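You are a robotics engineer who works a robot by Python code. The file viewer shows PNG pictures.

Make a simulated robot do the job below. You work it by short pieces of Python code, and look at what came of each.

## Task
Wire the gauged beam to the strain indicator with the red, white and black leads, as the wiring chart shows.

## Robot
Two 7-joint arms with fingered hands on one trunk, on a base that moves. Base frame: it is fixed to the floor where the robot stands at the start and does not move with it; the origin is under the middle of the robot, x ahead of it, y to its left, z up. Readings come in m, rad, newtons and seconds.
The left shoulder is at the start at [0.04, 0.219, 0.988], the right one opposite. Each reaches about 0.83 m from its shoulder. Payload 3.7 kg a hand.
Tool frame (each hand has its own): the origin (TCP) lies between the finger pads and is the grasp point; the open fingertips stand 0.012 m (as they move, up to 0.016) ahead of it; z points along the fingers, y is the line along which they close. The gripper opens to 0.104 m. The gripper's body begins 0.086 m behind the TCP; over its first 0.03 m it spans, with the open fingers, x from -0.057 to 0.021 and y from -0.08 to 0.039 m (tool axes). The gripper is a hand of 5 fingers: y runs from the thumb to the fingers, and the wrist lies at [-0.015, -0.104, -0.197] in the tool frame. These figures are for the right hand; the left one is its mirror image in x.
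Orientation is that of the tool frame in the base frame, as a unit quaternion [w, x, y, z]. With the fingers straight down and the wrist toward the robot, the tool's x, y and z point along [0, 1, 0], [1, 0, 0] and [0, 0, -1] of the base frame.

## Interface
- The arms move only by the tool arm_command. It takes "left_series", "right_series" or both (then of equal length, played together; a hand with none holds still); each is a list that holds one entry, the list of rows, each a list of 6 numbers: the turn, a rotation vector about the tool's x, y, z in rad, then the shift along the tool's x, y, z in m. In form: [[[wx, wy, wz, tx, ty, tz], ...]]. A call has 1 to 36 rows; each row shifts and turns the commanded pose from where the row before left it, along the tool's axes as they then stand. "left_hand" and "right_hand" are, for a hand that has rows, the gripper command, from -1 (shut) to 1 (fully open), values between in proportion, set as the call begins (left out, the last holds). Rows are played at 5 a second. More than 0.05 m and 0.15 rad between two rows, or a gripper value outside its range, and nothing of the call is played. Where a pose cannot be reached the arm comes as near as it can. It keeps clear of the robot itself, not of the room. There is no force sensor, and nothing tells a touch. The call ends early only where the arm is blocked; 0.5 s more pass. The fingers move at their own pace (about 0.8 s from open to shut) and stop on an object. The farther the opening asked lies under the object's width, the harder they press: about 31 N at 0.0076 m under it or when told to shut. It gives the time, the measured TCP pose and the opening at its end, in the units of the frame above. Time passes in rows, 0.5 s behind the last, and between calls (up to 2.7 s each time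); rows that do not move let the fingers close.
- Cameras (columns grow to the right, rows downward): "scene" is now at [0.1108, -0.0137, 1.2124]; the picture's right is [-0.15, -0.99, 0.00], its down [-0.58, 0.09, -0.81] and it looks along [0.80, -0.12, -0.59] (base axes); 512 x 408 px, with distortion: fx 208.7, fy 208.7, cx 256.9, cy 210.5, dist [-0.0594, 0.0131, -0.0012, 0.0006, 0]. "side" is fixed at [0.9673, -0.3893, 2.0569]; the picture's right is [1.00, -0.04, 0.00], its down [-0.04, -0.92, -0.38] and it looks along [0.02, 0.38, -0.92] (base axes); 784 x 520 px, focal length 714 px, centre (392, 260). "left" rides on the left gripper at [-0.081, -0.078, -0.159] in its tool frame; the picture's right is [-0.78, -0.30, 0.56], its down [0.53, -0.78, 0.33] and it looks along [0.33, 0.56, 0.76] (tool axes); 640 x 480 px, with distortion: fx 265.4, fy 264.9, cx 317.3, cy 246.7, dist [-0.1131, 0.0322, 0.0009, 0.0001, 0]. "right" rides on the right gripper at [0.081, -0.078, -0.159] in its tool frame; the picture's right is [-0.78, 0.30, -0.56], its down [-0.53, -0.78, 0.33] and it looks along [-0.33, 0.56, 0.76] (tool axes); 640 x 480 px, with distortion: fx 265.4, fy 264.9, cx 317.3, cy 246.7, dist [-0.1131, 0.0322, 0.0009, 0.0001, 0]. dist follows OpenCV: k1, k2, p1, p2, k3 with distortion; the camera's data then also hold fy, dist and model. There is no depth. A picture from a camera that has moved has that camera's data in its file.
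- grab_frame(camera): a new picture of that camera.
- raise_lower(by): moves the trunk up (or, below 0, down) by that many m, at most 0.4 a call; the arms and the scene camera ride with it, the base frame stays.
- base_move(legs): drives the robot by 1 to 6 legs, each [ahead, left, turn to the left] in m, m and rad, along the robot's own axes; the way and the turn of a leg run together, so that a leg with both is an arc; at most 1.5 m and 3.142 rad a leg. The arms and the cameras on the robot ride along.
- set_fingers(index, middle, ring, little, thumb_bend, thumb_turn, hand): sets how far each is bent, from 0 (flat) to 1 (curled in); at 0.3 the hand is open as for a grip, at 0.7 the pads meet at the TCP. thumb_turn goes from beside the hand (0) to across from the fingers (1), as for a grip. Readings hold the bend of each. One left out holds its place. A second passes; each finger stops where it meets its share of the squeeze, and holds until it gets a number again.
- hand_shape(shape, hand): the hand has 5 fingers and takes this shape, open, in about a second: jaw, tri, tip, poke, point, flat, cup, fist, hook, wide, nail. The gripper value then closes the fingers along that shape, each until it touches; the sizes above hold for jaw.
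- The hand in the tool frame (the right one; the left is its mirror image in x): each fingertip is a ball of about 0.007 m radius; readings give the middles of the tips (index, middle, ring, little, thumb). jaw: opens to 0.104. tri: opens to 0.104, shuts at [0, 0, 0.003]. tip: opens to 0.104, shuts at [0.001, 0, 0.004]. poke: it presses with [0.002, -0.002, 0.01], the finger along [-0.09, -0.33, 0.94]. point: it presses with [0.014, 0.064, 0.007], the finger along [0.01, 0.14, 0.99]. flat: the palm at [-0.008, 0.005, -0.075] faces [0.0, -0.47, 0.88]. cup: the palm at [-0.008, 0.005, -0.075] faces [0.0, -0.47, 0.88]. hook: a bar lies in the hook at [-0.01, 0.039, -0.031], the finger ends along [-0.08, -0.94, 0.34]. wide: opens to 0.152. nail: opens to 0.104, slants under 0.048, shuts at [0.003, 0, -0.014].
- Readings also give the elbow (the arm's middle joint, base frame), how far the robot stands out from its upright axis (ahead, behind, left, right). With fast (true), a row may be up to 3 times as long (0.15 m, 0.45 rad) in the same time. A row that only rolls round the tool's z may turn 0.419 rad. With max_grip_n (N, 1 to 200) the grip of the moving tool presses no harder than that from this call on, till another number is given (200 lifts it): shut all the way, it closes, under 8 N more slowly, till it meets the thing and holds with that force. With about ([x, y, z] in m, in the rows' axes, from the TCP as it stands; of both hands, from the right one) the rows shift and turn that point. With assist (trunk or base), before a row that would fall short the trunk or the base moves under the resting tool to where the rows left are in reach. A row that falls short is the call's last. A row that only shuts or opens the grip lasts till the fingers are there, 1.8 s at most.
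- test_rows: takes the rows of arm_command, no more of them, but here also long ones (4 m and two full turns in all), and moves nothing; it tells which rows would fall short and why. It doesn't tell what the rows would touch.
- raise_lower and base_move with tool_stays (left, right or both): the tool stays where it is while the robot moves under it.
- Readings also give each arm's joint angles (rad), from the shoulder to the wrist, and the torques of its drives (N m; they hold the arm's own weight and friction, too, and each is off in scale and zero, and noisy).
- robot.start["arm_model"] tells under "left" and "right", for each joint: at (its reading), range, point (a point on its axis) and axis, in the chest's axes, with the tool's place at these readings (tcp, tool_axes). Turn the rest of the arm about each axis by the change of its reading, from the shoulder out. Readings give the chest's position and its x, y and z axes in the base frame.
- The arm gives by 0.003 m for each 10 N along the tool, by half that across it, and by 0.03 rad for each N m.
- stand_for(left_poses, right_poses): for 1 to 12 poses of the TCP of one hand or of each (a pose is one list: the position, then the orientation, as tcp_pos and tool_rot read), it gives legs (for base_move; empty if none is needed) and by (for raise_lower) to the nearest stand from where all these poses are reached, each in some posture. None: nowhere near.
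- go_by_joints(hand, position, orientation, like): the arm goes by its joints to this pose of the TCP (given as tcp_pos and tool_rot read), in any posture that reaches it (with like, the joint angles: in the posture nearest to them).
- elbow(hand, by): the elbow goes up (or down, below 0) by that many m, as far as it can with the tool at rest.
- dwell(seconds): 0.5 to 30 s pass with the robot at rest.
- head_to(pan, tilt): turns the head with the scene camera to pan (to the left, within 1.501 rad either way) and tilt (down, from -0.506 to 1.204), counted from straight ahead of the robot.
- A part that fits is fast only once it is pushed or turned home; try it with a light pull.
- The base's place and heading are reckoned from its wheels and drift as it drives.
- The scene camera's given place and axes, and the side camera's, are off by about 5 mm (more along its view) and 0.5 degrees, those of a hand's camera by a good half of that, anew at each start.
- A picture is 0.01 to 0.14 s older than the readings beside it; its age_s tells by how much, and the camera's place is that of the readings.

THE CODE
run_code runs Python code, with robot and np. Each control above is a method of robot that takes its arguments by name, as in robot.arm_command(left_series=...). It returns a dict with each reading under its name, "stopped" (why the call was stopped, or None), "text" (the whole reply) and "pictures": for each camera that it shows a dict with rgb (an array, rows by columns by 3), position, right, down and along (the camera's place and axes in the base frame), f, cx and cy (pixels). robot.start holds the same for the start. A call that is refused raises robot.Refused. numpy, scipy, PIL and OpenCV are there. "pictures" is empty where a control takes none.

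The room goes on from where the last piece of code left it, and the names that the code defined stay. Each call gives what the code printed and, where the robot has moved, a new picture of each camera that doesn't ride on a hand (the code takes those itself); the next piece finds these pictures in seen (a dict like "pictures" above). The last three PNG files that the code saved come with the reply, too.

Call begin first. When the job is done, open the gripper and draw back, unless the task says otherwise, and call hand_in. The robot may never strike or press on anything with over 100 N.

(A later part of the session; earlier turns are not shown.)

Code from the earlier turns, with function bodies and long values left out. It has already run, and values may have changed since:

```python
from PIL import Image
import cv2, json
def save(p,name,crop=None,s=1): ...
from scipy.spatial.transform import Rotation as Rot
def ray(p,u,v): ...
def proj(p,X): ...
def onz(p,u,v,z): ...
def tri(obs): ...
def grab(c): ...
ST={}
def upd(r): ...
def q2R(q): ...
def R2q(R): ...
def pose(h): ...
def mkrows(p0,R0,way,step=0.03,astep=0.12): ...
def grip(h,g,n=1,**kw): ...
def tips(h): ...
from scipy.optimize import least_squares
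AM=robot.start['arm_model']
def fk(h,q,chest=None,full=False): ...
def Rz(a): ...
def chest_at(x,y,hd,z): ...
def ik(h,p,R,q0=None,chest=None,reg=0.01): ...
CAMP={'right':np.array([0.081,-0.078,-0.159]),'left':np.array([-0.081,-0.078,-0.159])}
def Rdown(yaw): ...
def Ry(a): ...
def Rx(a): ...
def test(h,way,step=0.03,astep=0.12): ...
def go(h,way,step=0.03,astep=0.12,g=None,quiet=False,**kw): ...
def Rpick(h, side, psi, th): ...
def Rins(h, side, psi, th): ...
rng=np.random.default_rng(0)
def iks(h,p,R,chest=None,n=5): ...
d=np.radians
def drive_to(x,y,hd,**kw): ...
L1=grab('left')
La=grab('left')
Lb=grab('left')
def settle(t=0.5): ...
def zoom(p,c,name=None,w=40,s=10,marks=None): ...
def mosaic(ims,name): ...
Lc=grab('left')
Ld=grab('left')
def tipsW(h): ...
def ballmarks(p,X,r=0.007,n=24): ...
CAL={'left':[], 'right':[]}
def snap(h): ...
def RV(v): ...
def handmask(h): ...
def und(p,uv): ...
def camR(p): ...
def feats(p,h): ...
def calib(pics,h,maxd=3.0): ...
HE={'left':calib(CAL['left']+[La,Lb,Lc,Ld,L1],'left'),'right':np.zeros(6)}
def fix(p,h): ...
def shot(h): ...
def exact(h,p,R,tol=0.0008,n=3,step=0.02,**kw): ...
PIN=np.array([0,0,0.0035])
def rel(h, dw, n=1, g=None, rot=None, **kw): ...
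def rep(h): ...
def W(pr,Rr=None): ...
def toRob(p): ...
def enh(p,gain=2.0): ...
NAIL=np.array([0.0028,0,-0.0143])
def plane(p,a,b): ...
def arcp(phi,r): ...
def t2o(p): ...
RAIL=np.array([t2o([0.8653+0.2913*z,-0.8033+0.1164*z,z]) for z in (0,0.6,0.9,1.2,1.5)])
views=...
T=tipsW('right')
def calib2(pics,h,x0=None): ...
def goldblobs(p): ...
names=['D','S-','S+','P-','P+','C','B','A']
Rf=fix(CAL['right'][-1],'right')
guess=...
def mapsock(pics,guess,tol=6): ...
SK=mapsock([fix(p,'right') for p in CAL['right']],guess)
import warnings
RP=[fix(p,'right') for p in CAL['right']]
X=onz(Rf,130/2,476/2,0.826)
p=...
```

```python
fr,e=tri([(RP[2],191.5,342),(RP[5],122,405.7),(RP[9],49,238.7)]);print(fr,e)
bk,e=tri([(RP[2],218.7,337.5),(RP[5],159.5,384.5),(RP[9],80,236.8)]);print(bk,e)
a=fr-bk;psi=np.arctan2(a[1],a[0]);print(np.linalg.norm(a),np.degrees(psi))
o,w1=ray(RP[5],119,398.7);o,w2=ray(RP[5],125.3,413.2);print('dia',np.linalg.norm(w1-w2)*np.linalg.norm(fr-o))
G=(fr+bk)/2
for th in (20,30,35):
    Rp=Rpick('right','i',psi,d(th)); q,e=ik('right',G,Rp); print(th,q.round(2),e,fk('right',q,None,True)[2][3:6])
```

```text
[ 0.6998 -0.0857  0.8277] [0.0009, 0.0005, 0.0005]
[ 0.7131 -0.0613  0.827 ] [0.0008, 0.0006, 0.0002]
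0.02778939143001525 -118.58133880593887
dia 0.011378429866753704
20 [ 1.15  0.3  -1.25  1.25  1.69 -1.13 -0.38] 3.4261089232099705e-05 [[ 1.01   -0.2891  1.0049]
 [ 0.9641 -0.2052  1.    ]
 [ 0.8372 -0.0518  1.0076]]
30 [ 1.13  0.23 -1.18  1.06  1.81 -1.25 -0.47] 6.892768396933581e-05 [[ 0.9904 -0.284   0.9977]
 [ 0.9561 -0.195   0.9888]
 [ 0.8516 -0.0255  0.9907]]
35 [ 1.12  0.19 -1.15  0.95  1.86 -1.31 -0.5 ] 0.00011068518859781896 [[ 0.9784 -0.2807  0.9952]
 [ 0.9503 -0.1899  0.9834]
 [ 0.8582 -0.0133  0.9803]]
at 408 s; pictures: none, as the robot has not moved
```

```python
ZT=0.822; ZB=0.8703
HS=np.array([[0,0.02,0.003,.009],[0,-0.02,0.003,.009],[0.005,0.04,-0.025,.012],[0.008,0.035,-0.065,.016],[-0.012,0.02,-0.04,.014],[-0.028,0.018,-0.043,.014],[-0.045,0.015,-0.048,.013],
 [0,-0.035,-0.025,.012],[0,-0.045,-0.06,.018],[-0.017,0.005,-0.09,.04],[-0.017,-0.03,-0.115,.04],[-0.015,-0.06,-0.145,.045],[-0.015,-0.104,-0.197,.055],[0.086,-0.086,-0.170,.032],[0.04,-0.08,-0.165,.018]])
def spheres(h,p,R,q=None):
    c=HS[:,:3]*([1,1,1] if h=='right' else [-1,1,1]); S=np.c_[p+c@R.T,HS[:,3]]
    if q is not None:
        pts=fk(h,q,None,True)[2]; ex=[np.r_[pts[5]+(pts[3]-pts[5])*t,0.055+0.015*t] for t in np.linspace(0,1,5)]+[np.r_[(pts[3]+pts[1])/2,0.055]]
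        S=np.vstack([S,ex])
    return S
def rowframe():
    a=SK['B']-SK['S-']; return np.arctan2(a[1],a[0])
def toT(P): 
    v=(np.atleast_2d(P)-[SK['D'][0],SK['D'][1],0])@Rz(rowframe()); return v
def fromT(P): return np.array(P,float)@Rz(rowframe()).T+[SK['D'][0],SK['D'][1],0]
def dbox(P,lo,hi):
    e=np.maximum(np.array(lo)-P,P-np.array(hi)); return np.linalg.norm(np.maximum(e,0),axis=1)+np.minimum(e.max(1),0)
def dseg(P,a,b):
    a=np.array(a,float);b=np.array(b,float);t=np.clip((P-a)@(b-a)/((b-a)@(b-a)),0,1); return np.linalg.norm(P-a-t[:,None]*(b-a),axis=1)
PLUGGED=[]
def clear(S,detail=False):
    P=toT(S[:,:3]); r=S[:,3]; D={}
    D['table']=dbox(P,[-0.125,-0.375,0.74],[1.4,0.27,ZT])
    D['ind']=dbox(P,[-0.025,-0.075,0.8],[0.182,0.018,ZB]); D['beam']=np.minimum(dbox(P,[0.257,-0.062,0.8],[0.378,0.018,ZB]),dbox(P,[0.378,-0.055,0.8],[0.575,0.005,ZB+0.003]))
    D['knob']=dbox(P,[0.53,-0.055,0.8],[0.57,0.005,0.905]); D['sieve']=dbox(P,[0.415,-0.28,0.8],[0.525,-0.17,0.862])
    D['lid']=dbox(P,[0.61,-0.12,0.8],[0.82,-0.01,0.875])
    Q=P.copy(); Q[:,0]=np.maximum(np.maximum(0.04-P[:,0],P[:,0]-0.465),0)
    D['chart']=dseg(Q,[0,0.25,0.825],[0,0.10,1.088])
    D['brace']=np.minimum(dseg(P,[0.11,0.062,0.825],[0.11,0.125,1.03]),dseg(P,[0.39,0.062,0.825],[0.39,0.125,1.03]))
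    D['ladder']=dseg(S[:,:3],RAIL[0],RAIL[-1])-0.03
    for n in PLUGGED: D['plug'+n]=dseg(S[:,:3],SK[n],SK[n]+[0,0,0.045])-0.0055
    out={k:(float((v-r).min()),int((v-r).argmin())) for k,v in D.items()}
    if detail: return {k:(round(v[0],3),v[1]) for k,v in sorted(out.items(),key=lambda kv:kv[1][0])[:4]}
    return min(v[0] for v in out.values())
def ssd(A,B): return float((np.linalg.norm(A[:,None,:3]-B[None,:,:3],axis=2)-A[:,None,3]-B[None,:,3]).min())
CAMR={'left':np.array([[-0.7761,-0.2962,0.5567],[0.5346,-0.7773,0.3316],[0.3346,0.5551,0.7615]]).T}
CAMR['right']=np.array([[-0.7761,0.2962,-0.5567],[-0.5346,-0.7773,0.3316],[-0.3346,0.5551,0.7615]]).T
for h in CAMR:
    U,_,Vt=np.linalg.svd(CAMR[h]); CAMR[h]=U@Vt
def planview(h,X,az,el,dist,other,n=3000,spread=(10,6,0.02),top=3,minclear=0.025):
    mask=cv2.erode(handmask(h),np.ones((41,41),np.uint8)); cand=[]; p0,R0=pose(h)
    for k in range(n):
        a_=d(az+rng.normal()*spread[0]);e_=d(el+rng.normal()*spread[1]);r_=dist+rng.normal()*spread[2]
        v=np.array([np.cos(e_)*np.cos(a_),np.cos(e_)*np.sin(a_),np.sin(e_)]); C=X+v*r_
        u,w=rng.uniform(70,570),rng.uniform(60,420)
        if not mask[int(w),int(u)]: continue
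        dc=np.array([(u-317)/250,(w-247)/250,1]);dc/=np.linalg.norm(dc); dt=CAMR[h]@dc
        R=Rot.align_vectors([-v],[dt])[0].as_matrix(); R=RV(v*rng.uniform(-np.pi,np.pi))@R
        p=C-R@CAMP[h]; S=spheres(h,p,R)
        if clear(S)<minclear or (other is not None and ssd(S,other)<minclear): continue
        cost=((np.degrees(a_)-az)/spread[0])**2+((np.degrees(e_)-el)/spread[1])**2+(r_-dist)/spread[2]+2*(1-dc[2])*4+1.5*np.linalg.norm(Rot.from_matrix(R0.T@R).as_rotvec())**2
        cand.append((cost,p,R,(round(np.degrees(a_)),round(np.degrees(e_)),round(r_,3),int(u),int(w))))
    cand.sort(key=lambda c:c[0]); out=[]
    sh=fk(h,ST[h+'_joint angles'],None,True)[2][1]
    tried=0
    for c,p,R,info in cand:
        wr=p+R@(np.array([-0.015 if h=='right' else 0.015,-0.104,-0.197]))
        if not 0.3<np.linalg.norm(wr-sh)<0.61: continue
        tried+=1
        if tried>40: break
        q,e=ik(h,p,R); rg=np.array(AM[h]['range']); mg=np.min(np.minimum(q-rg[:,0],rg[:,1]-q))
        S=spheres(h,p,R,q)
        if e<0.005 and mg>0.1 and clear(S)>minclear*0.8 and (other is None or ssd(S,other)>minclear*0.8):
            out.append((p,R)); print(round(c,1),info,p,q.round(2),clear(S,True),None if other is None else round(ssd(S,other),3))
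            if len(out)>=top: break
    return out
def pathcheck(h,way,other=None,n=8):
    p0,R0=pose(h); q=np.array(ST[h+'_joint angles']); worst=(9,None); wo=9; we=0
    for p1,R1 in way:
        rv=Rot.from_matrix(R0.T@R1).as_rotvec()
        for t in np.linspace(0,1,n+1)[1:]:
            p=p0+(np.array(p1)-p0)*t;R=R0@RV(rv*t); q,e=ik(h,p,R,q); S=spheres(h,p,R,q); c=clear(S); we=max(we,e)
            if c<worst[0]: worst=(c,clear(S,True))
            if other is not None: wo=min(wo,ssd(S,other))
        p0,R0=np.array(p1),R1
    print('path',h,'clear',worst[1],'other',round(wo,3),'ikerr',round(we,4),'qend',q.round(2))
def cur(h): return spheres(h,*pose(h),np.array(ST[h+'_joint angles']))
Rp=Rpick('right','i',psi,d(30)); q,e=ik('right',G,Rp); SR=spheres('right',G-Rp@PIN+[0,0,0.003],Rp,q); print(clear(SR,True))
V=planview('left',G+[0,0,0.01],np.degrees(psi),15,0.17,SR)
```

```text
{'table': (-0.0, 0), 'ind': (0.025, 9), 'beam': (0.067, 10), 'sieve': (0.085, 17)}
3.6 (-117, 20, 0.173, 448, 99) [ 0.5753 -0.0329  0.8861] [ 0.57  0.75 -1.04  2.25 -0.38 -1.35  0.51] {'ind': (0.041, 0), 'table': (0.043, 13), 'brace': (0.201, 0), 'beam': (0.207, 2)} 0.049
3.7 (-123, 20, 0.156, 558, 126) [ 0.5826 -0.0064  0.9073] [ 0.4   0.77 -0.89  2.17 -0.67 -1.01  0.8 ] {'table': (0.035, 13), 'ind': (0.036, 1), 'brace': (0.185, 0), 'beam': (0.209, 2)} 0.066
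3.7 (-122, 18, 0.172, 526, 207) [ 0.6227 -0.0209  0.9297] [ 0.22  0.67 -0.66  2.18 -0.65 -0.62  0.58] {'table': (0.033, 13), 'ind': (0.06, 1), 'beam': (0.192, 0), 'brace': (0.201, 0)} 0.049
at 408 s; pictures: none, as the robot has not moved
```

```python
grip('left',-0.8)
pv,Rv=V[0]
way=[(pv+[-0.03,-0.02,0.08],Rv),(pv,Rv)]
pathcheck('left',way,cur('right'))
wr=[(G-Rp@PIN+[0,0,0.09],Rp),(G-Rp@PIN+[0,0,0.02],Rp)]
pathcheck('right',wr,spheres('left',pv,Rv))
go('left',way); print(clear(cur('left'),True))
go('right',wr,g=-0.5); exact('right',*wr[-1])
Lv=shot('left');Rw=shot('right'); save(Lv,'l.png',s=1.5)
mosaic([zoom(Lv,proj(Lv,G+[0,0,0.02]),w=70,s=5,marks=proj(Lv,np.array([fr,bk]))),zoom(Rw,proj(Rw,G),w=50,s=7,marks=proj(Rw,np.array([fr,bk])))],'a.png')
```

```text
path left clear {'ind': (0.041, 0), 'table': (0.043, 13), 'brace': (0.201, 0), 'beam': (0.207, 2)} other 0.297 ikerr 0.0251 qend [ 0.64  0.78 -1.13  2.25 -0.37 -1.37  0.58]
path right clear {'table': (0.017, 0), 'ind': (0.035, 9), 'beam': (0.077, 10), 'sieve': (0.1, 17)} other 0.025 ikerr 0.0 qend [ 1.16  0.24 -1.19  1.08  1.83 -1.27 -0.43]
left at [ 0.577  -0.035   0.8863] err [ 0.0017 -0.0021  0.0002] 0.001 q [0.599, 0.756, -1.08, 2.258, -0.382, -1.374, 0.534] elbow [0.2803, -0.294, 0.9299]
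{'table': (0.043, 13), 'ind': (0.043, 0), 'brace': (0.203, 0), 'beam': (0.207, 2)}
right at [ 0.7054 -0.07    0.8464] err [-0.0019  0.002  -0.004 ] 0.007 q [1.168, 0.234, -1.189, 1.072, 1.831, -1.267, -0.428] elbow [0.9934, -0.2793, 1.0081]
right exact [ 0.7073 -0.0725  0.8503] err [-0.     -0.0005 -0.0001] ang [ 0.004 -0.003  0.006] 1
at 415 s; pictures: scene, side, l.png, a.png
```

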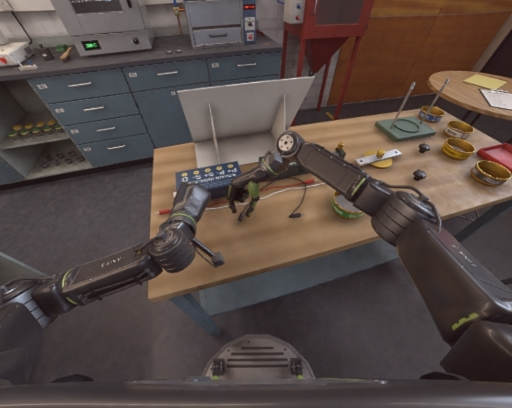

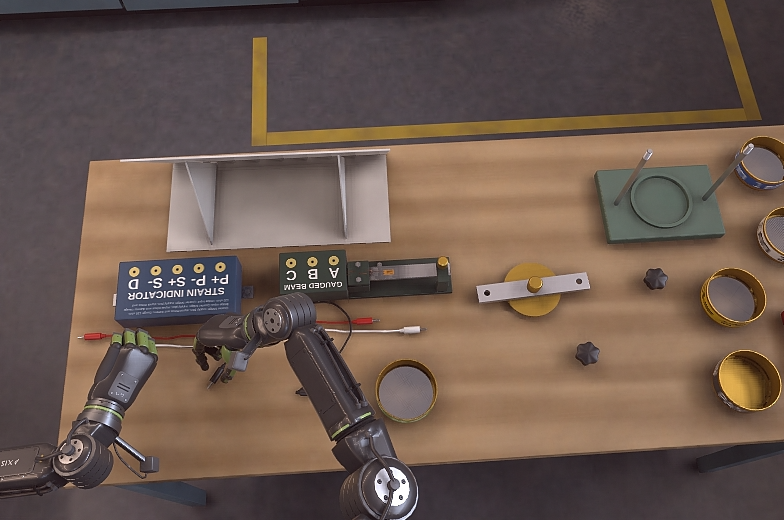

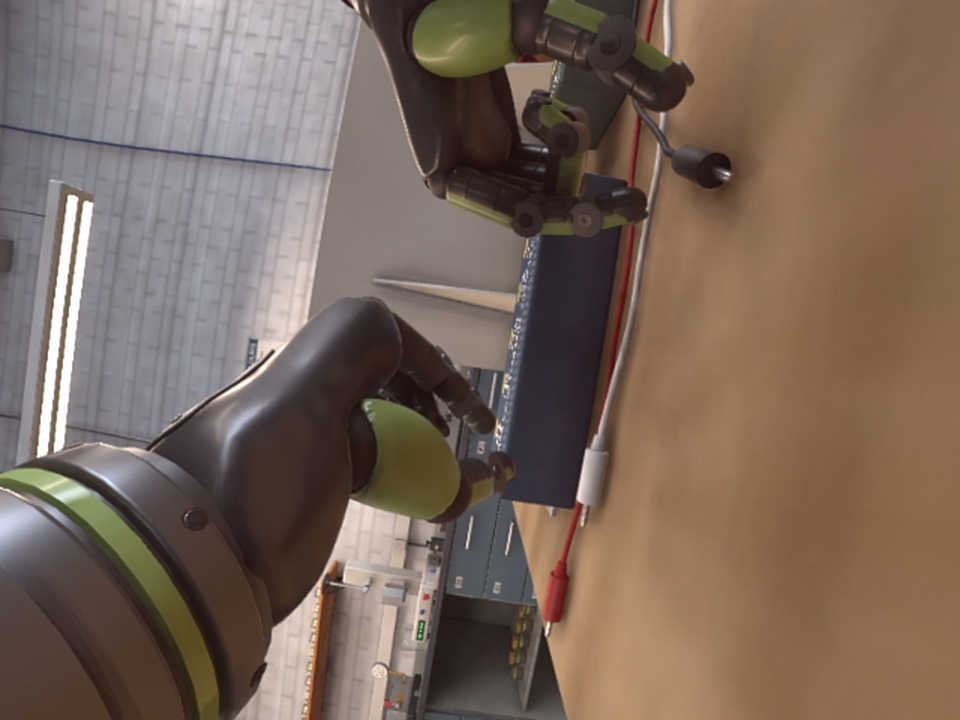

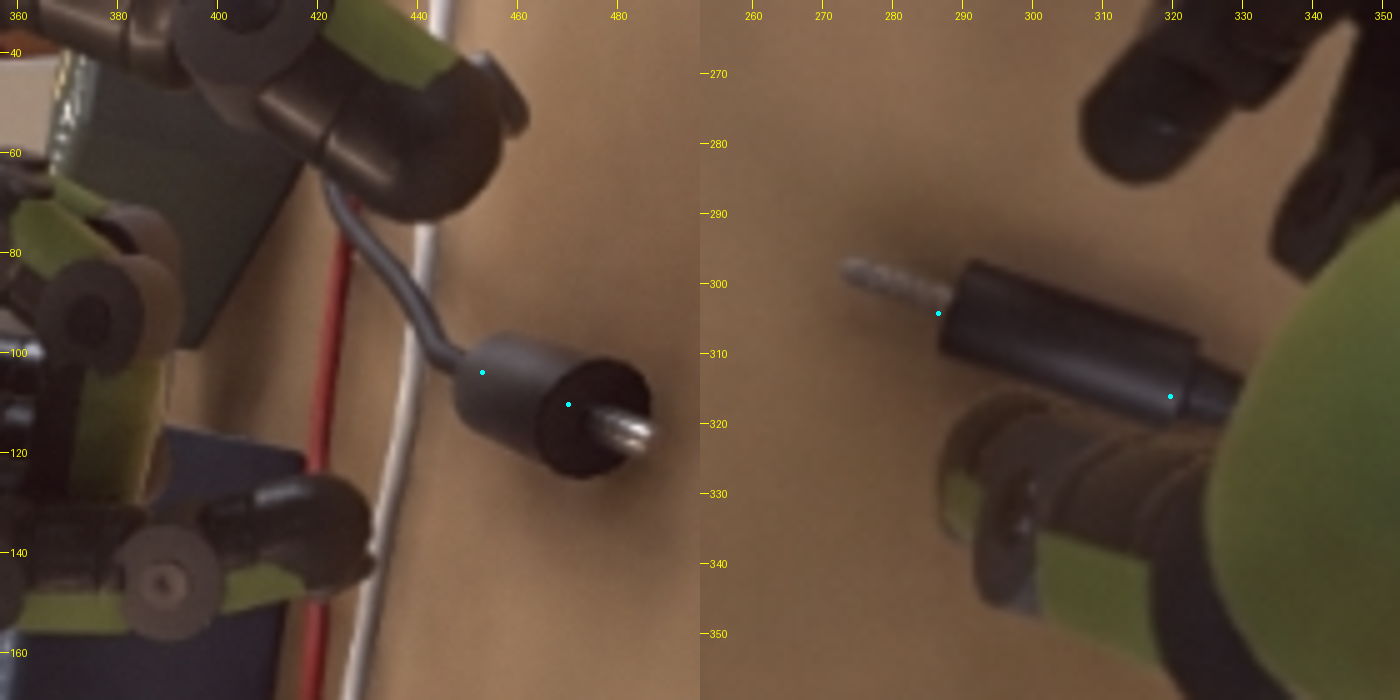

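```python
from PIL import ImageDraw
def vcam(p,X,up=(0,0,1.)):
    o=np.array(p['position']); a=np.array(X)-o; D=np.linalg.norm(a); a/=D; r=np.cross(a,up); r/=np.linalg.norm(r); u=np.cross(r,a); return o,a,r,u,D
def upv(p,X,w=35,s=10,marks=None,gain=1.0,up=(0,0,1.),lines=None):
    o,a,r,u,D=vcam(p,X,up); n=int(2*w*s); g=(np.arange(n)+0.5-n/2)/s/1000
    GX,GY=np.meshgrid(g,-g); P=np.array(X)+GX.reshape(-1,1)*r+GY.reshape(-1,1)*u
    uv=proj(p,P).reshape(n,n,2).astype(np.float32)
    im=cv2.remap(np.asarray(p['rgb']).astype(np.uint8),uv[...,0],uv[...,1],cv2.INTER_CUBIC)
    if gain!=1: im=(255*(im/255.)**(1/gain)).astype(np.uint8)
    im=Image.fromarray(im); dr=ImageDraw.Draw(im)
    for k in range(-int(w)//5*5,int(w)+1,5):
        c=n/2+k*s; dr.line([(c,0),(c,8)],fill=(255,255,0)); dr.line([(0,n-c),(8,n-c)],fill=(255,255,0))
        if k%10==0: dr.text((c-6,10),str(k),fill=(255,255,0)); dr.text((10,n-c-5),str(k),fill=(255,255,0))
    def px(M):
        v=np.atleast_2d(M)-o; k=D/(v@a); return np.c_[n/2+(v@r)*k*1000*s,n/2-(v@u)*k*1000*s]
    if marks is not None:
        for x,y in px(marks): dr.ellipse([x-2,y-2,x+2,y+2],fill=(0,255,255))
    if lines is not None:
        for L in lines: dr.line([tuple(q) for q in px(np.array(L))],fill=(0,255,0))
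    return im
def vobs(p,X,px,py,w=35,s=10,up=(0,0,1.)):
    # pixel in an upv picture -> (p,u,v)
    o,a,r,u,D=vcam(p,X,up); n=2*w*s; P=np.array(X)+((px-n/2)*r-(py-n/2)*u)/s/1000; return (p,*proj(p,P))
def ball3(p,X,r=0.007,n=24):
    o,a,rr,u,D=vcam(p,X); return np.array([X+r*(np.cos(t)*rr+np.sin(t)*u) for t in np.linspace(0,2*np.pi,n,endpoint=False)])
T=tipsW('right'); Xc=G+[0,0,0.012]
mosaic([upv(p,Xc,marks=np.vstack([ball3(p,T[0]),ball3(p,T[4]),fr,bk]),gain=1.4) for p in (Lv,Rw)],'a.png')
save(Rw,'r.png',s=1.5)
for p in (Lv,Rw):
    b=goldblobs(p)
    for n,X in SK.items():
        if len(b):
            k=np.linalg.norm(b[:,:2]-proj(p,X),axis=1)
            if k.min()<8: print(n,b[k.argmin(),:2]-proj(p,X))
print(ST['chest position'],ST['robot x, y, heading'],ST['chest axes'])
```

```text
S+ [0.131  1.0181]
B [0.5195 3.335 ]
D [ 0.8564 -0.9291]
S- [ 0.8763 -0.9246]
S+ [ 0.8458 -0.9765]
P- [ 0.8912 -1.1303]
P+ [ 0.6798 -1.2472]
[0.6608, -0.5524, 1.1216] [0.6666, -0.5555, 1.381] [[0.1862, 0.9825, -0.0021], [-0.9825, 0.1862, -0.0007], [-0.0003, 0.0022, 1.0]]
at 415 s; pictures: a.png, r.png
```

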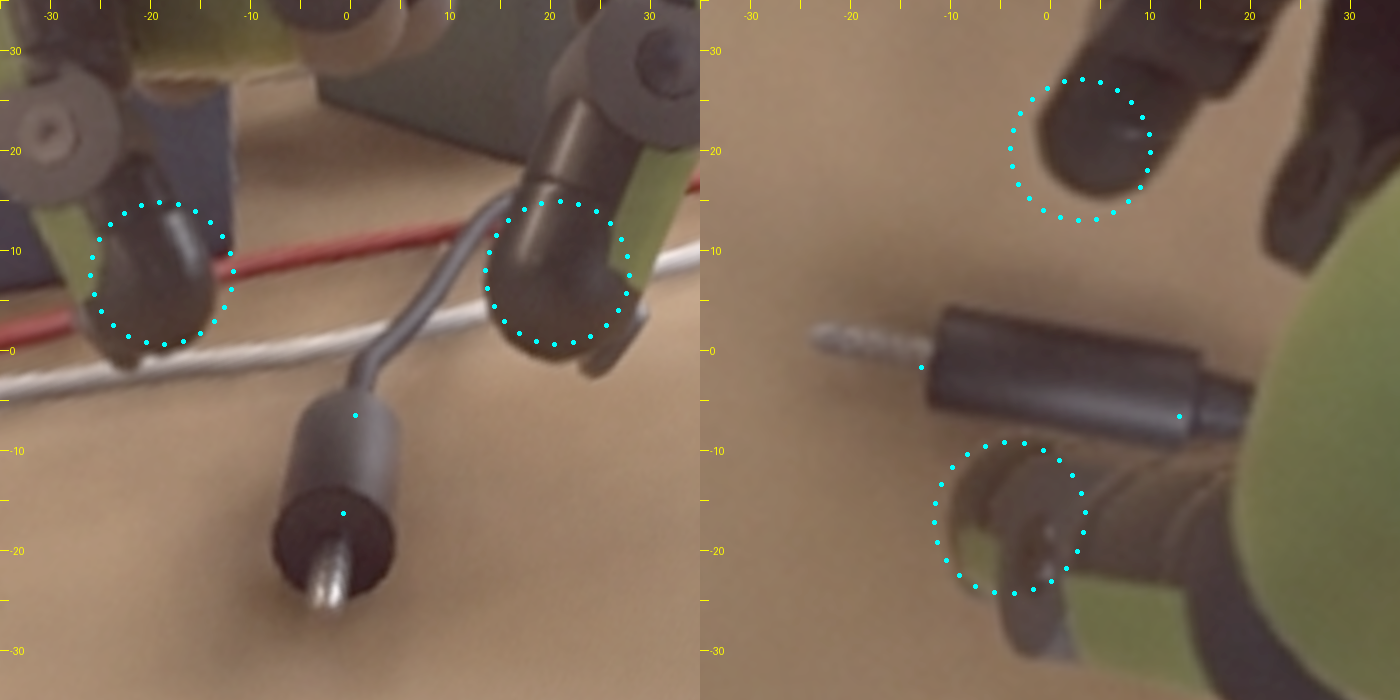

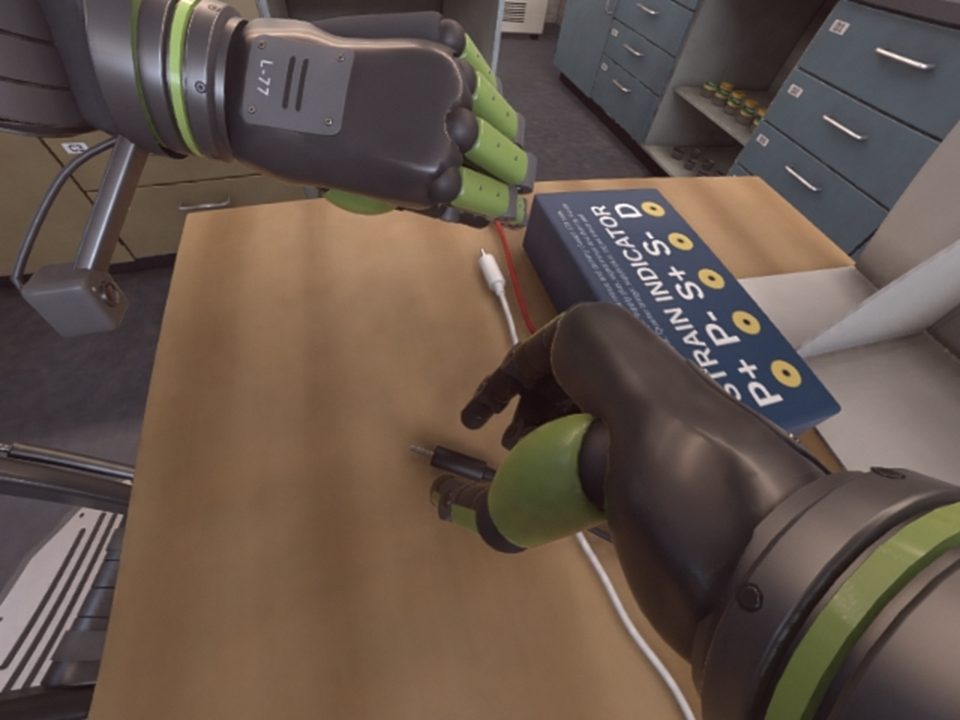

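```python
rel('right',[0,0,-0.012],n=2); rep('right')
for i in range(4):
    rel('right',[0,0,-0.002]); rep('right')
Lv=shot('left');Rw=shot('right');T=tipsW('right'); Xc=G+[0,0,0.005]
mosaic([upv(p,Xc,marks=np.vstack([ball3(p,T[0]),ball3(p,T[4]),fr,bk]),gain=1.4) for p in (Lv,Rw)],'a.png')
```

```text
[ 0.7075 -0.0711  0.8391] idx [ 0.6902 -0.0636  0.8359] thb [ 0.7246 -0.0817  0.8364] w 0.0234 tq [17.68, -0.55, 3.88, 1.86, 0.68, 0.54, -0.06]
[ 0.7077 -0.0717  0.8357] idx [ 0.6904 -0.0642  0.8325] thb [ 0.7248 -0.0824  0.833 ] w 0.0234 tq [17.8, -0.67, 4.26, 1.52, 0.69, 0.57, -0.14]
[ 0.71   -0.0728  0.8338] idx [ 0.6927 -0.0653  0.8306] thb [ 0.7271 -0.0835  0.8311] w 0.0234 tq [17.42, -1.68, 3.98, 1.54, 0.7, 0.51, -0.18]
[ 0.7079 -0.0715  0.8337] idx [ 0.6906 -0.064   0.8305] thb [ 0.726  -0.083   0.8313] w 0.0235 tq [17.07, -1.58, 3.6, 1.62, 0.56, 0.31, -0.2]
[ 0.7077 -0.072   0.8333] idx [ 0.6904 -0.0645  0.8302] thb [ 0.7258 -0.0829  0.8313] w 0.0281 tq [15.06, -0.29, 3.17, 1.77, 0.42, 0.17, -0.22]
at 418 s; pictures: scene, side, a.png
```

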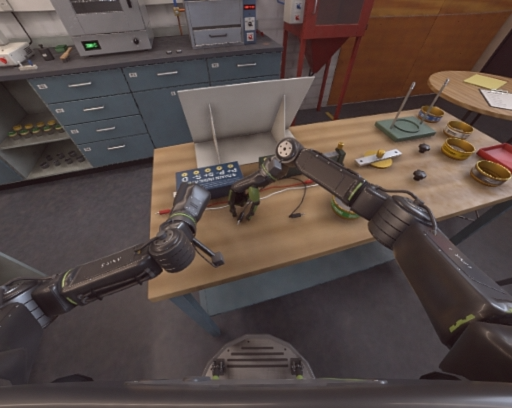

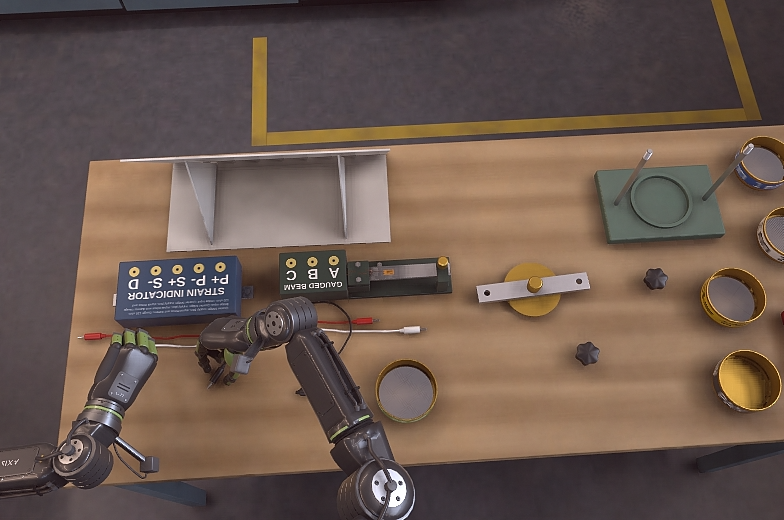

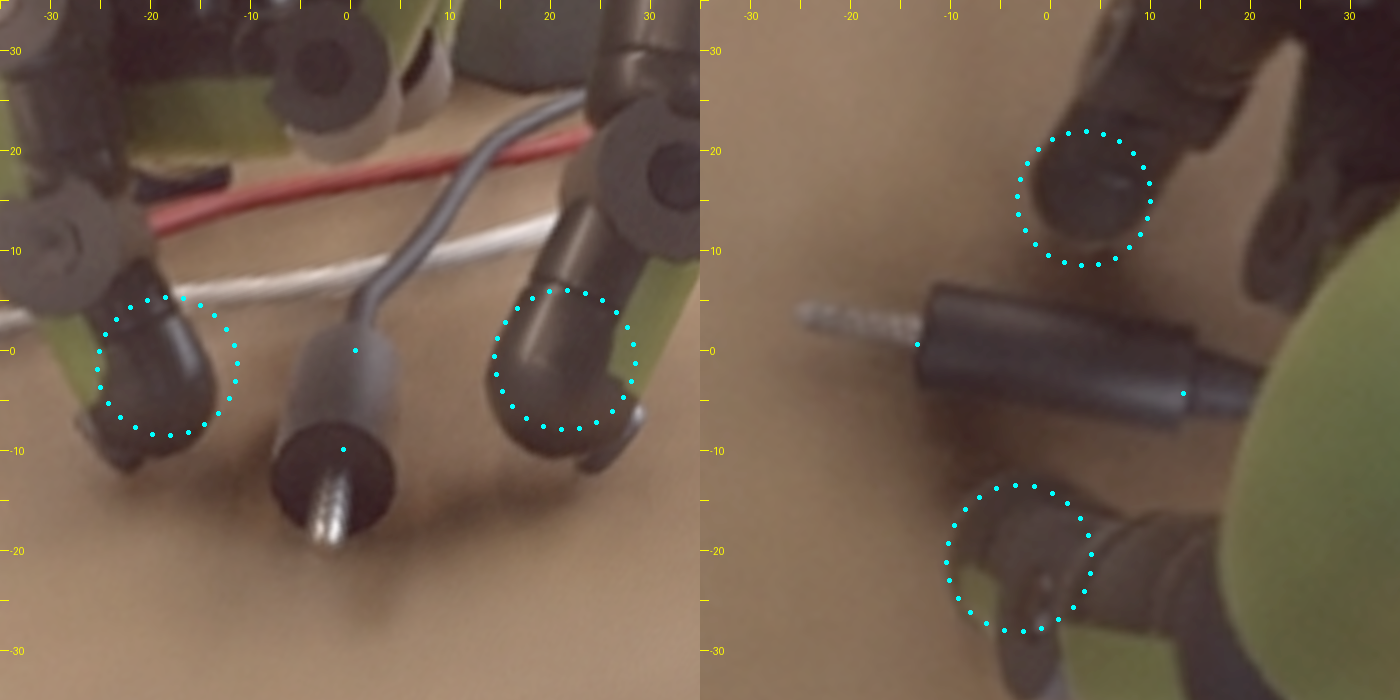

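```python
rel('right',[0,0,0.0025]); rep('right')
grip('right',-1,n=4,max_grip_n=5); rep('right')
ims=[upv(shot('left'),G+[0,0,0.005],w=25,s=9,gain=1.5)]
rel('right',[0,0,0.01],n=2); rep('right'); ims.append(upv(shot('left'),G+[0,0,0.015],w=25,s=9,gain=1.5))
settle(8); rep('right'); ims.append(upv(shot('left'),G+[0,0,0.015],w=25,s=9,gain=1.5))
mosaic(ims,'a.png')
```

```text
[ 0.7082 -0.0727  0.832 ] idx [ 0.6947 -0.0681  0.8306] thb [ 0.7222 -0.0823  0.8307] w 0.0255 tq [18.08, -1.4, 4.05, 1.48, 0.74, 0.39, -0.08]
[ 0.7086 -0.0726  0.8324] idx [ 0.7001 -0.0712  0.8296] thb [ 0.7194 -0.0802  0.8294] w 0.0069 tq [17.13, -1.22, 3.63, 1.67, 0.58, 0.42, -0.09]
[ 0.7094 -0.0717  0.8419] idx [ 0.704  -0.0721  0.8402] thb [ 0.7166 -0.0783  0.8407] w 0.0058 tq [17.37, -0.98, 4.27, 1.33, 0.72, 0.42, -0.18]
[ 0.7094 -0.0715  0.8423] idx [ 0.7052 -0.0733  0.839 ] thb [ 0.7144 -0.0761  0.8398] w 0.0 tq [17.7, -0.98, 4.09, 1.47, 0.72, 0.47, -0.13]
at 431 s; pictures: scene, side, a.png
```

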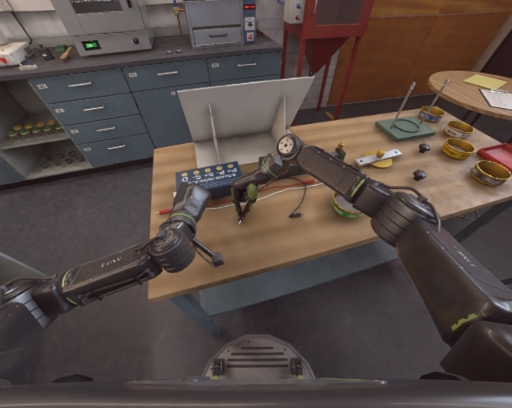

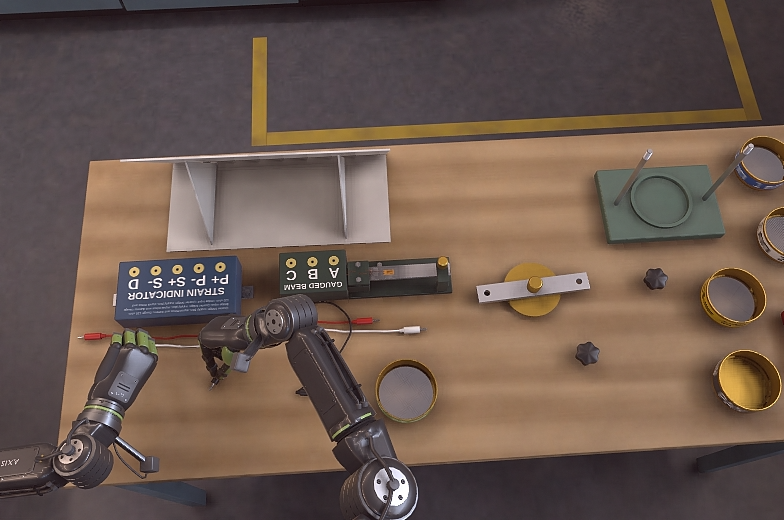

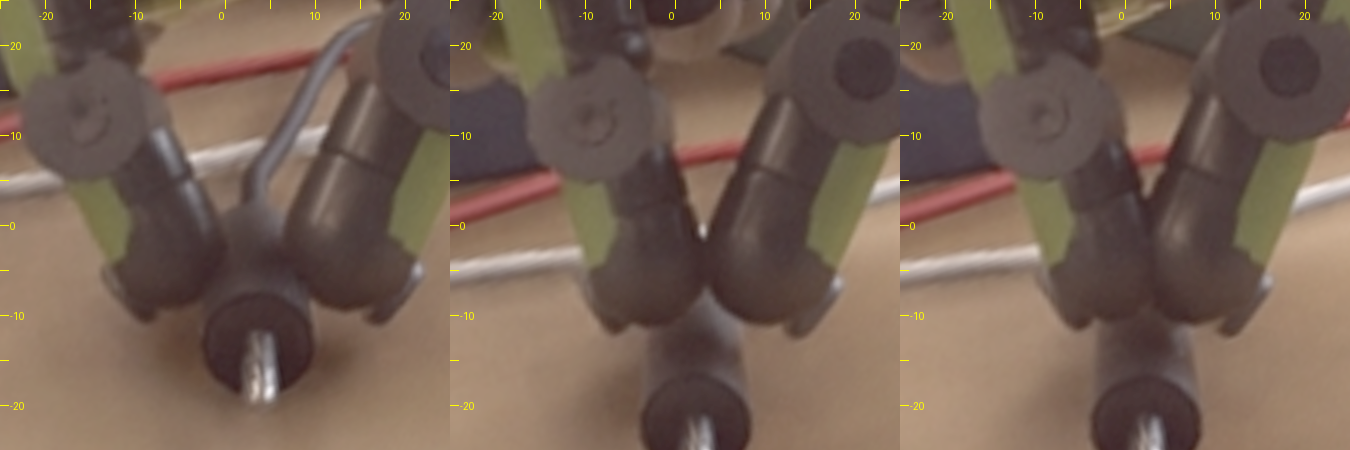

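```python
rel('right',[0,0,0.03],n=3,g=-0.5)
upd(robot.hand_shape(shape='nail',hand='right')); grip('right',-0.5)
Lv=shot('left');Rw=shot('right')
mosaic([upv(p,G,gain=1.4,marks=np.array([fr,bk])) for p in (Lv,Rw)],'a.png')
print(tips('right'))
```

```text
[[ 0.003   0.0193 -0.0138]
 [-0.0098 -0.0036 -0.0485]
 [-0.0244 -0.007  -0.0563]
 [-0.0362 -0.0082 -0.0625]
 [ 0.0021 -0.0205 -0.015 ]]
at 435 s; pictures: scene, side, a.png
```

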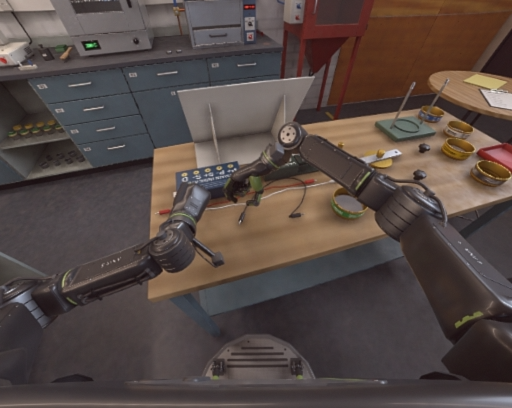

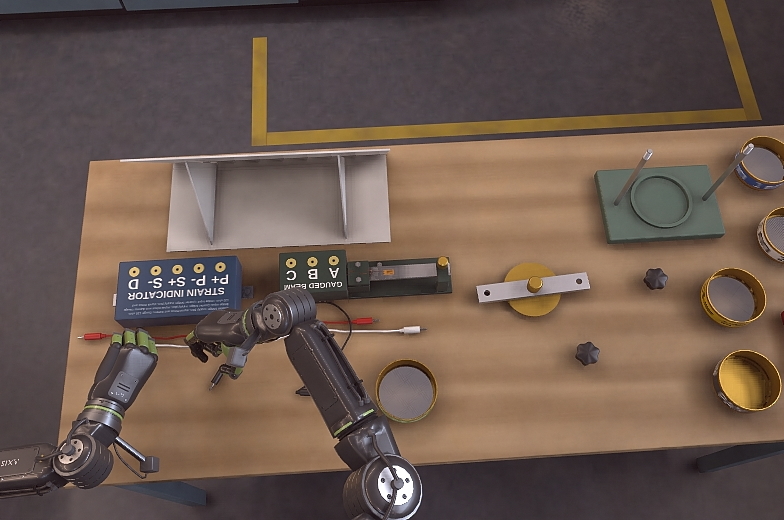

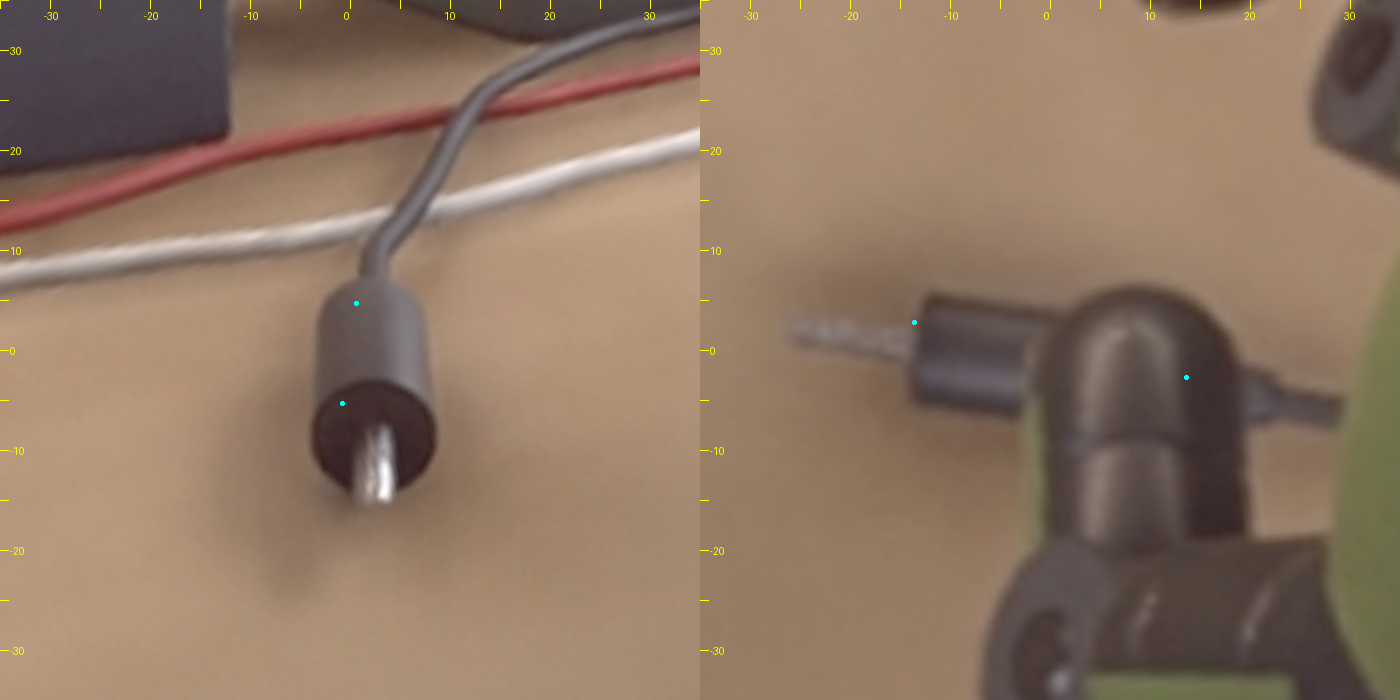

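```python
def touch(h,zstart,n=6,dz=0.0015,thr=0.9):
    # lower until the shoulder torque drops or the hand stops following
    t0=[ST[h+'_joint torques'][0]]; 
    for i in range(n):
        rel(h,[0,0,-dz]); T=tipsW(h); t=ST[h+'_joint torques']
        print('  z',round((T[0,2]+T[4,2])/2,4),'tq',t)
        if t[0]<np.mean(t0)-thr: return True
        t0.append(t[0])
    return False
psi=psi+d(3)
o,a_,r_,u_,D_=vcam(Lv,G); G2=G+r_*0.003
Rp=Rpick('right','i',psi,d(22))
exact('right',np.array([G2[0],G2[1],0.838])-Rp@NAIL,Rp)
Xc=np.array([G2[0],G2[1],0.832])
touch('right',0.838)
ims=[upv(shot('left'),Xc,w=30,s=8,gain=1.5)]; save(shot('left'),'l.png',(300,0,640,250),3)
zoom(shot('right'),(320,292),'b.png',w=50,s=7)
mosaic(ims,'a.png')
```

```text
right exact [ 0.7072 -0.0765  0.8218] err [-0.0008  0.0008 -0.0019] ang [0.006 0.001 0.003] 3
  z 0.8354 tq [17.08, -1.33, 4.19, 1.57, 0.57, 0.7, -0.15]
  z 0.8352 tq [16.61, -0.98, 4.14, 1.45, 0.65, 0.66, -0.15]
  z 0.8334 tq [16.96, -0.65, 4.26, 1.52, 0.63, 0.69, -0.14]
  z 0.8309 tq [16.57, -0.63, 4.58, 1.49, 0.58, 0.65, -0.13]
  z 0.8299 tq [17.12, -0.92, 4.36, 1.56, 0.53, 0.66, -0.01]
  z 0.8289 tq [17.12, -1.38, 4.29, 1.26, 0.54, 0.55, -0.16]
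at 440 s; pictures: scene, side, l.png, b.png, a.png
```

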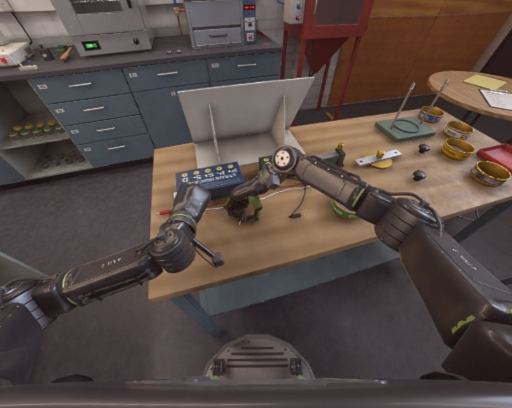

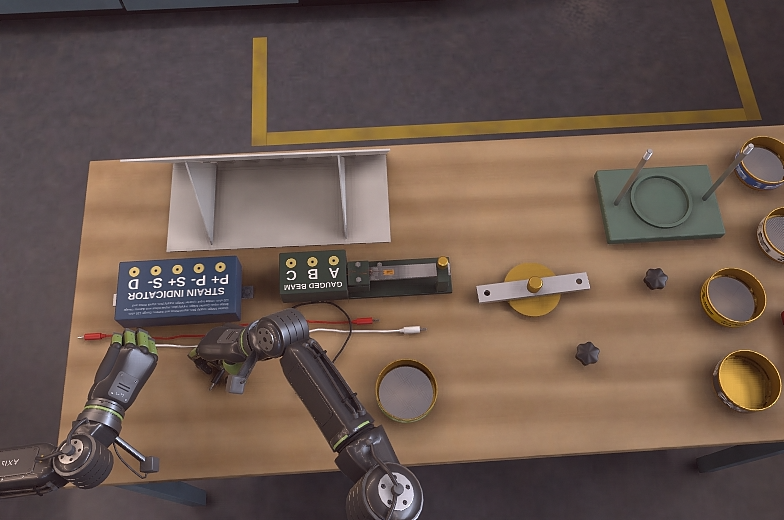

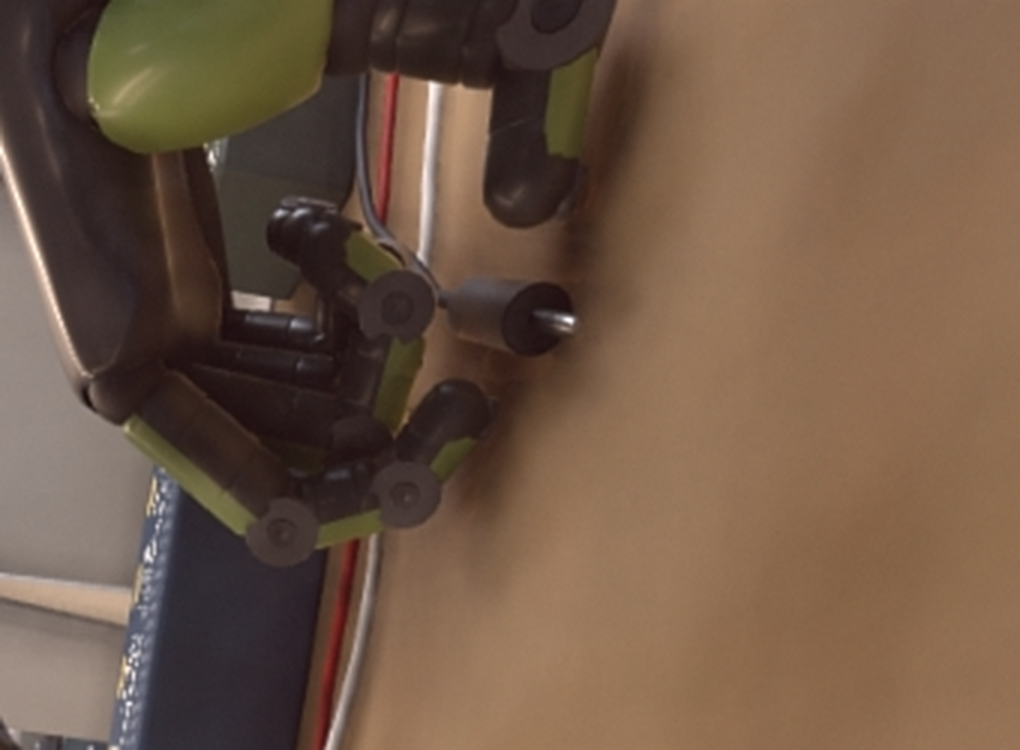

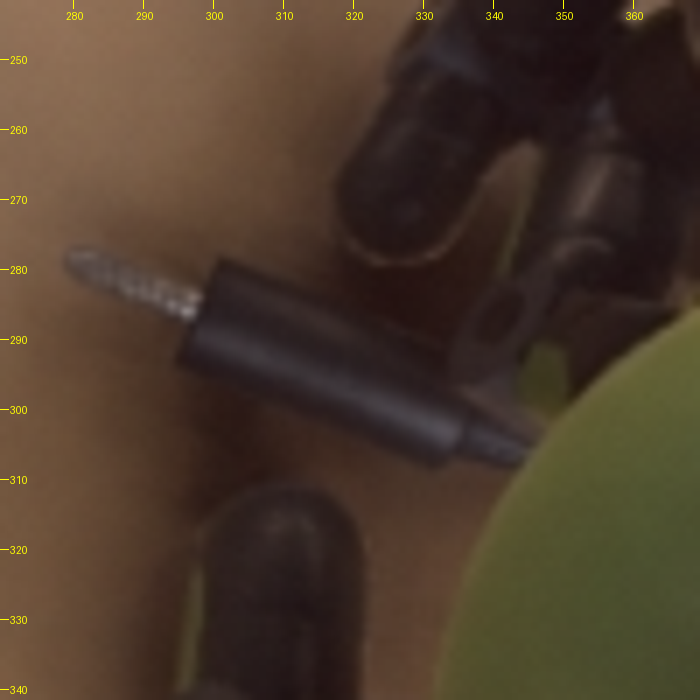

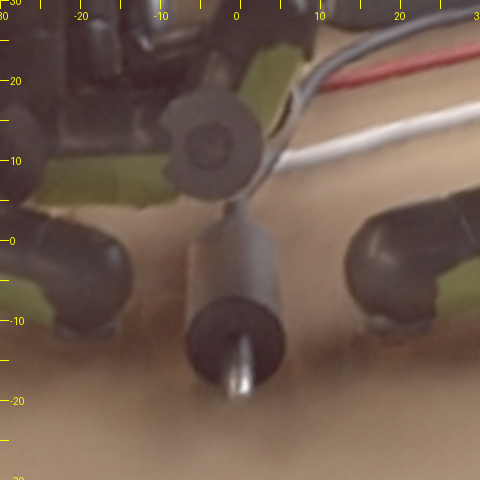

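```python
touch('right',0,n=2)
grip('right',-1,n=6,max_grip_n=5); rep('right')
A=[(shot('left'),shot('right'),0)]
rel('right',[0,0,0.016],n=2); rep('right'); A.append((shot('left'),shot('right'),0.016))
settle(8); rep('right'); A.append((shot('left'),shot('right'),0.016))
mosaic([upv(l,Xc+[0,0,z-0.004],w=25,s=9,gain=1.6) for l,r,z in A],'a.png')
mosaic([zoom(enh(r,1.5),(315,292),w=40,s=6) for l,r,z in A],'b.png')
```

```text
z 0.8282 tq [15.86, -0.78, 3.64, 1.15, 0.41, 0.45, -0.21]
[ 0.708  -0.077   0.8133] idx [ 0.7006 -0.0716  0.8276] thb [ 0.7211 -0.0797  0.8288] w 0.0071 tq [16.17, -0.61, 3.61, 1.46, 0.36, 0.35, -0.09]
[ 0.7076 -0.0777  0.828 ] idx [ 0.6997 -0.0712  0.8412] thb [ 0.721  -0.0806  0.8421] w 0.0064 tq [17.82, -1.03, 4.45, 1.32, 0.67, 0.49, -0.1]
[ 0.7075 -0.0777  0.828 ] idx [ 0.7003 -0.0724  0.8404] thb [ 0.7214 -0.081   0.8428] w 0.0066 tq [17.66, -0.97, 4.65, 1.61, 0.6, 0.65, -0.1]
at 451 s; pictures: scene, side, a.png, b.png
```

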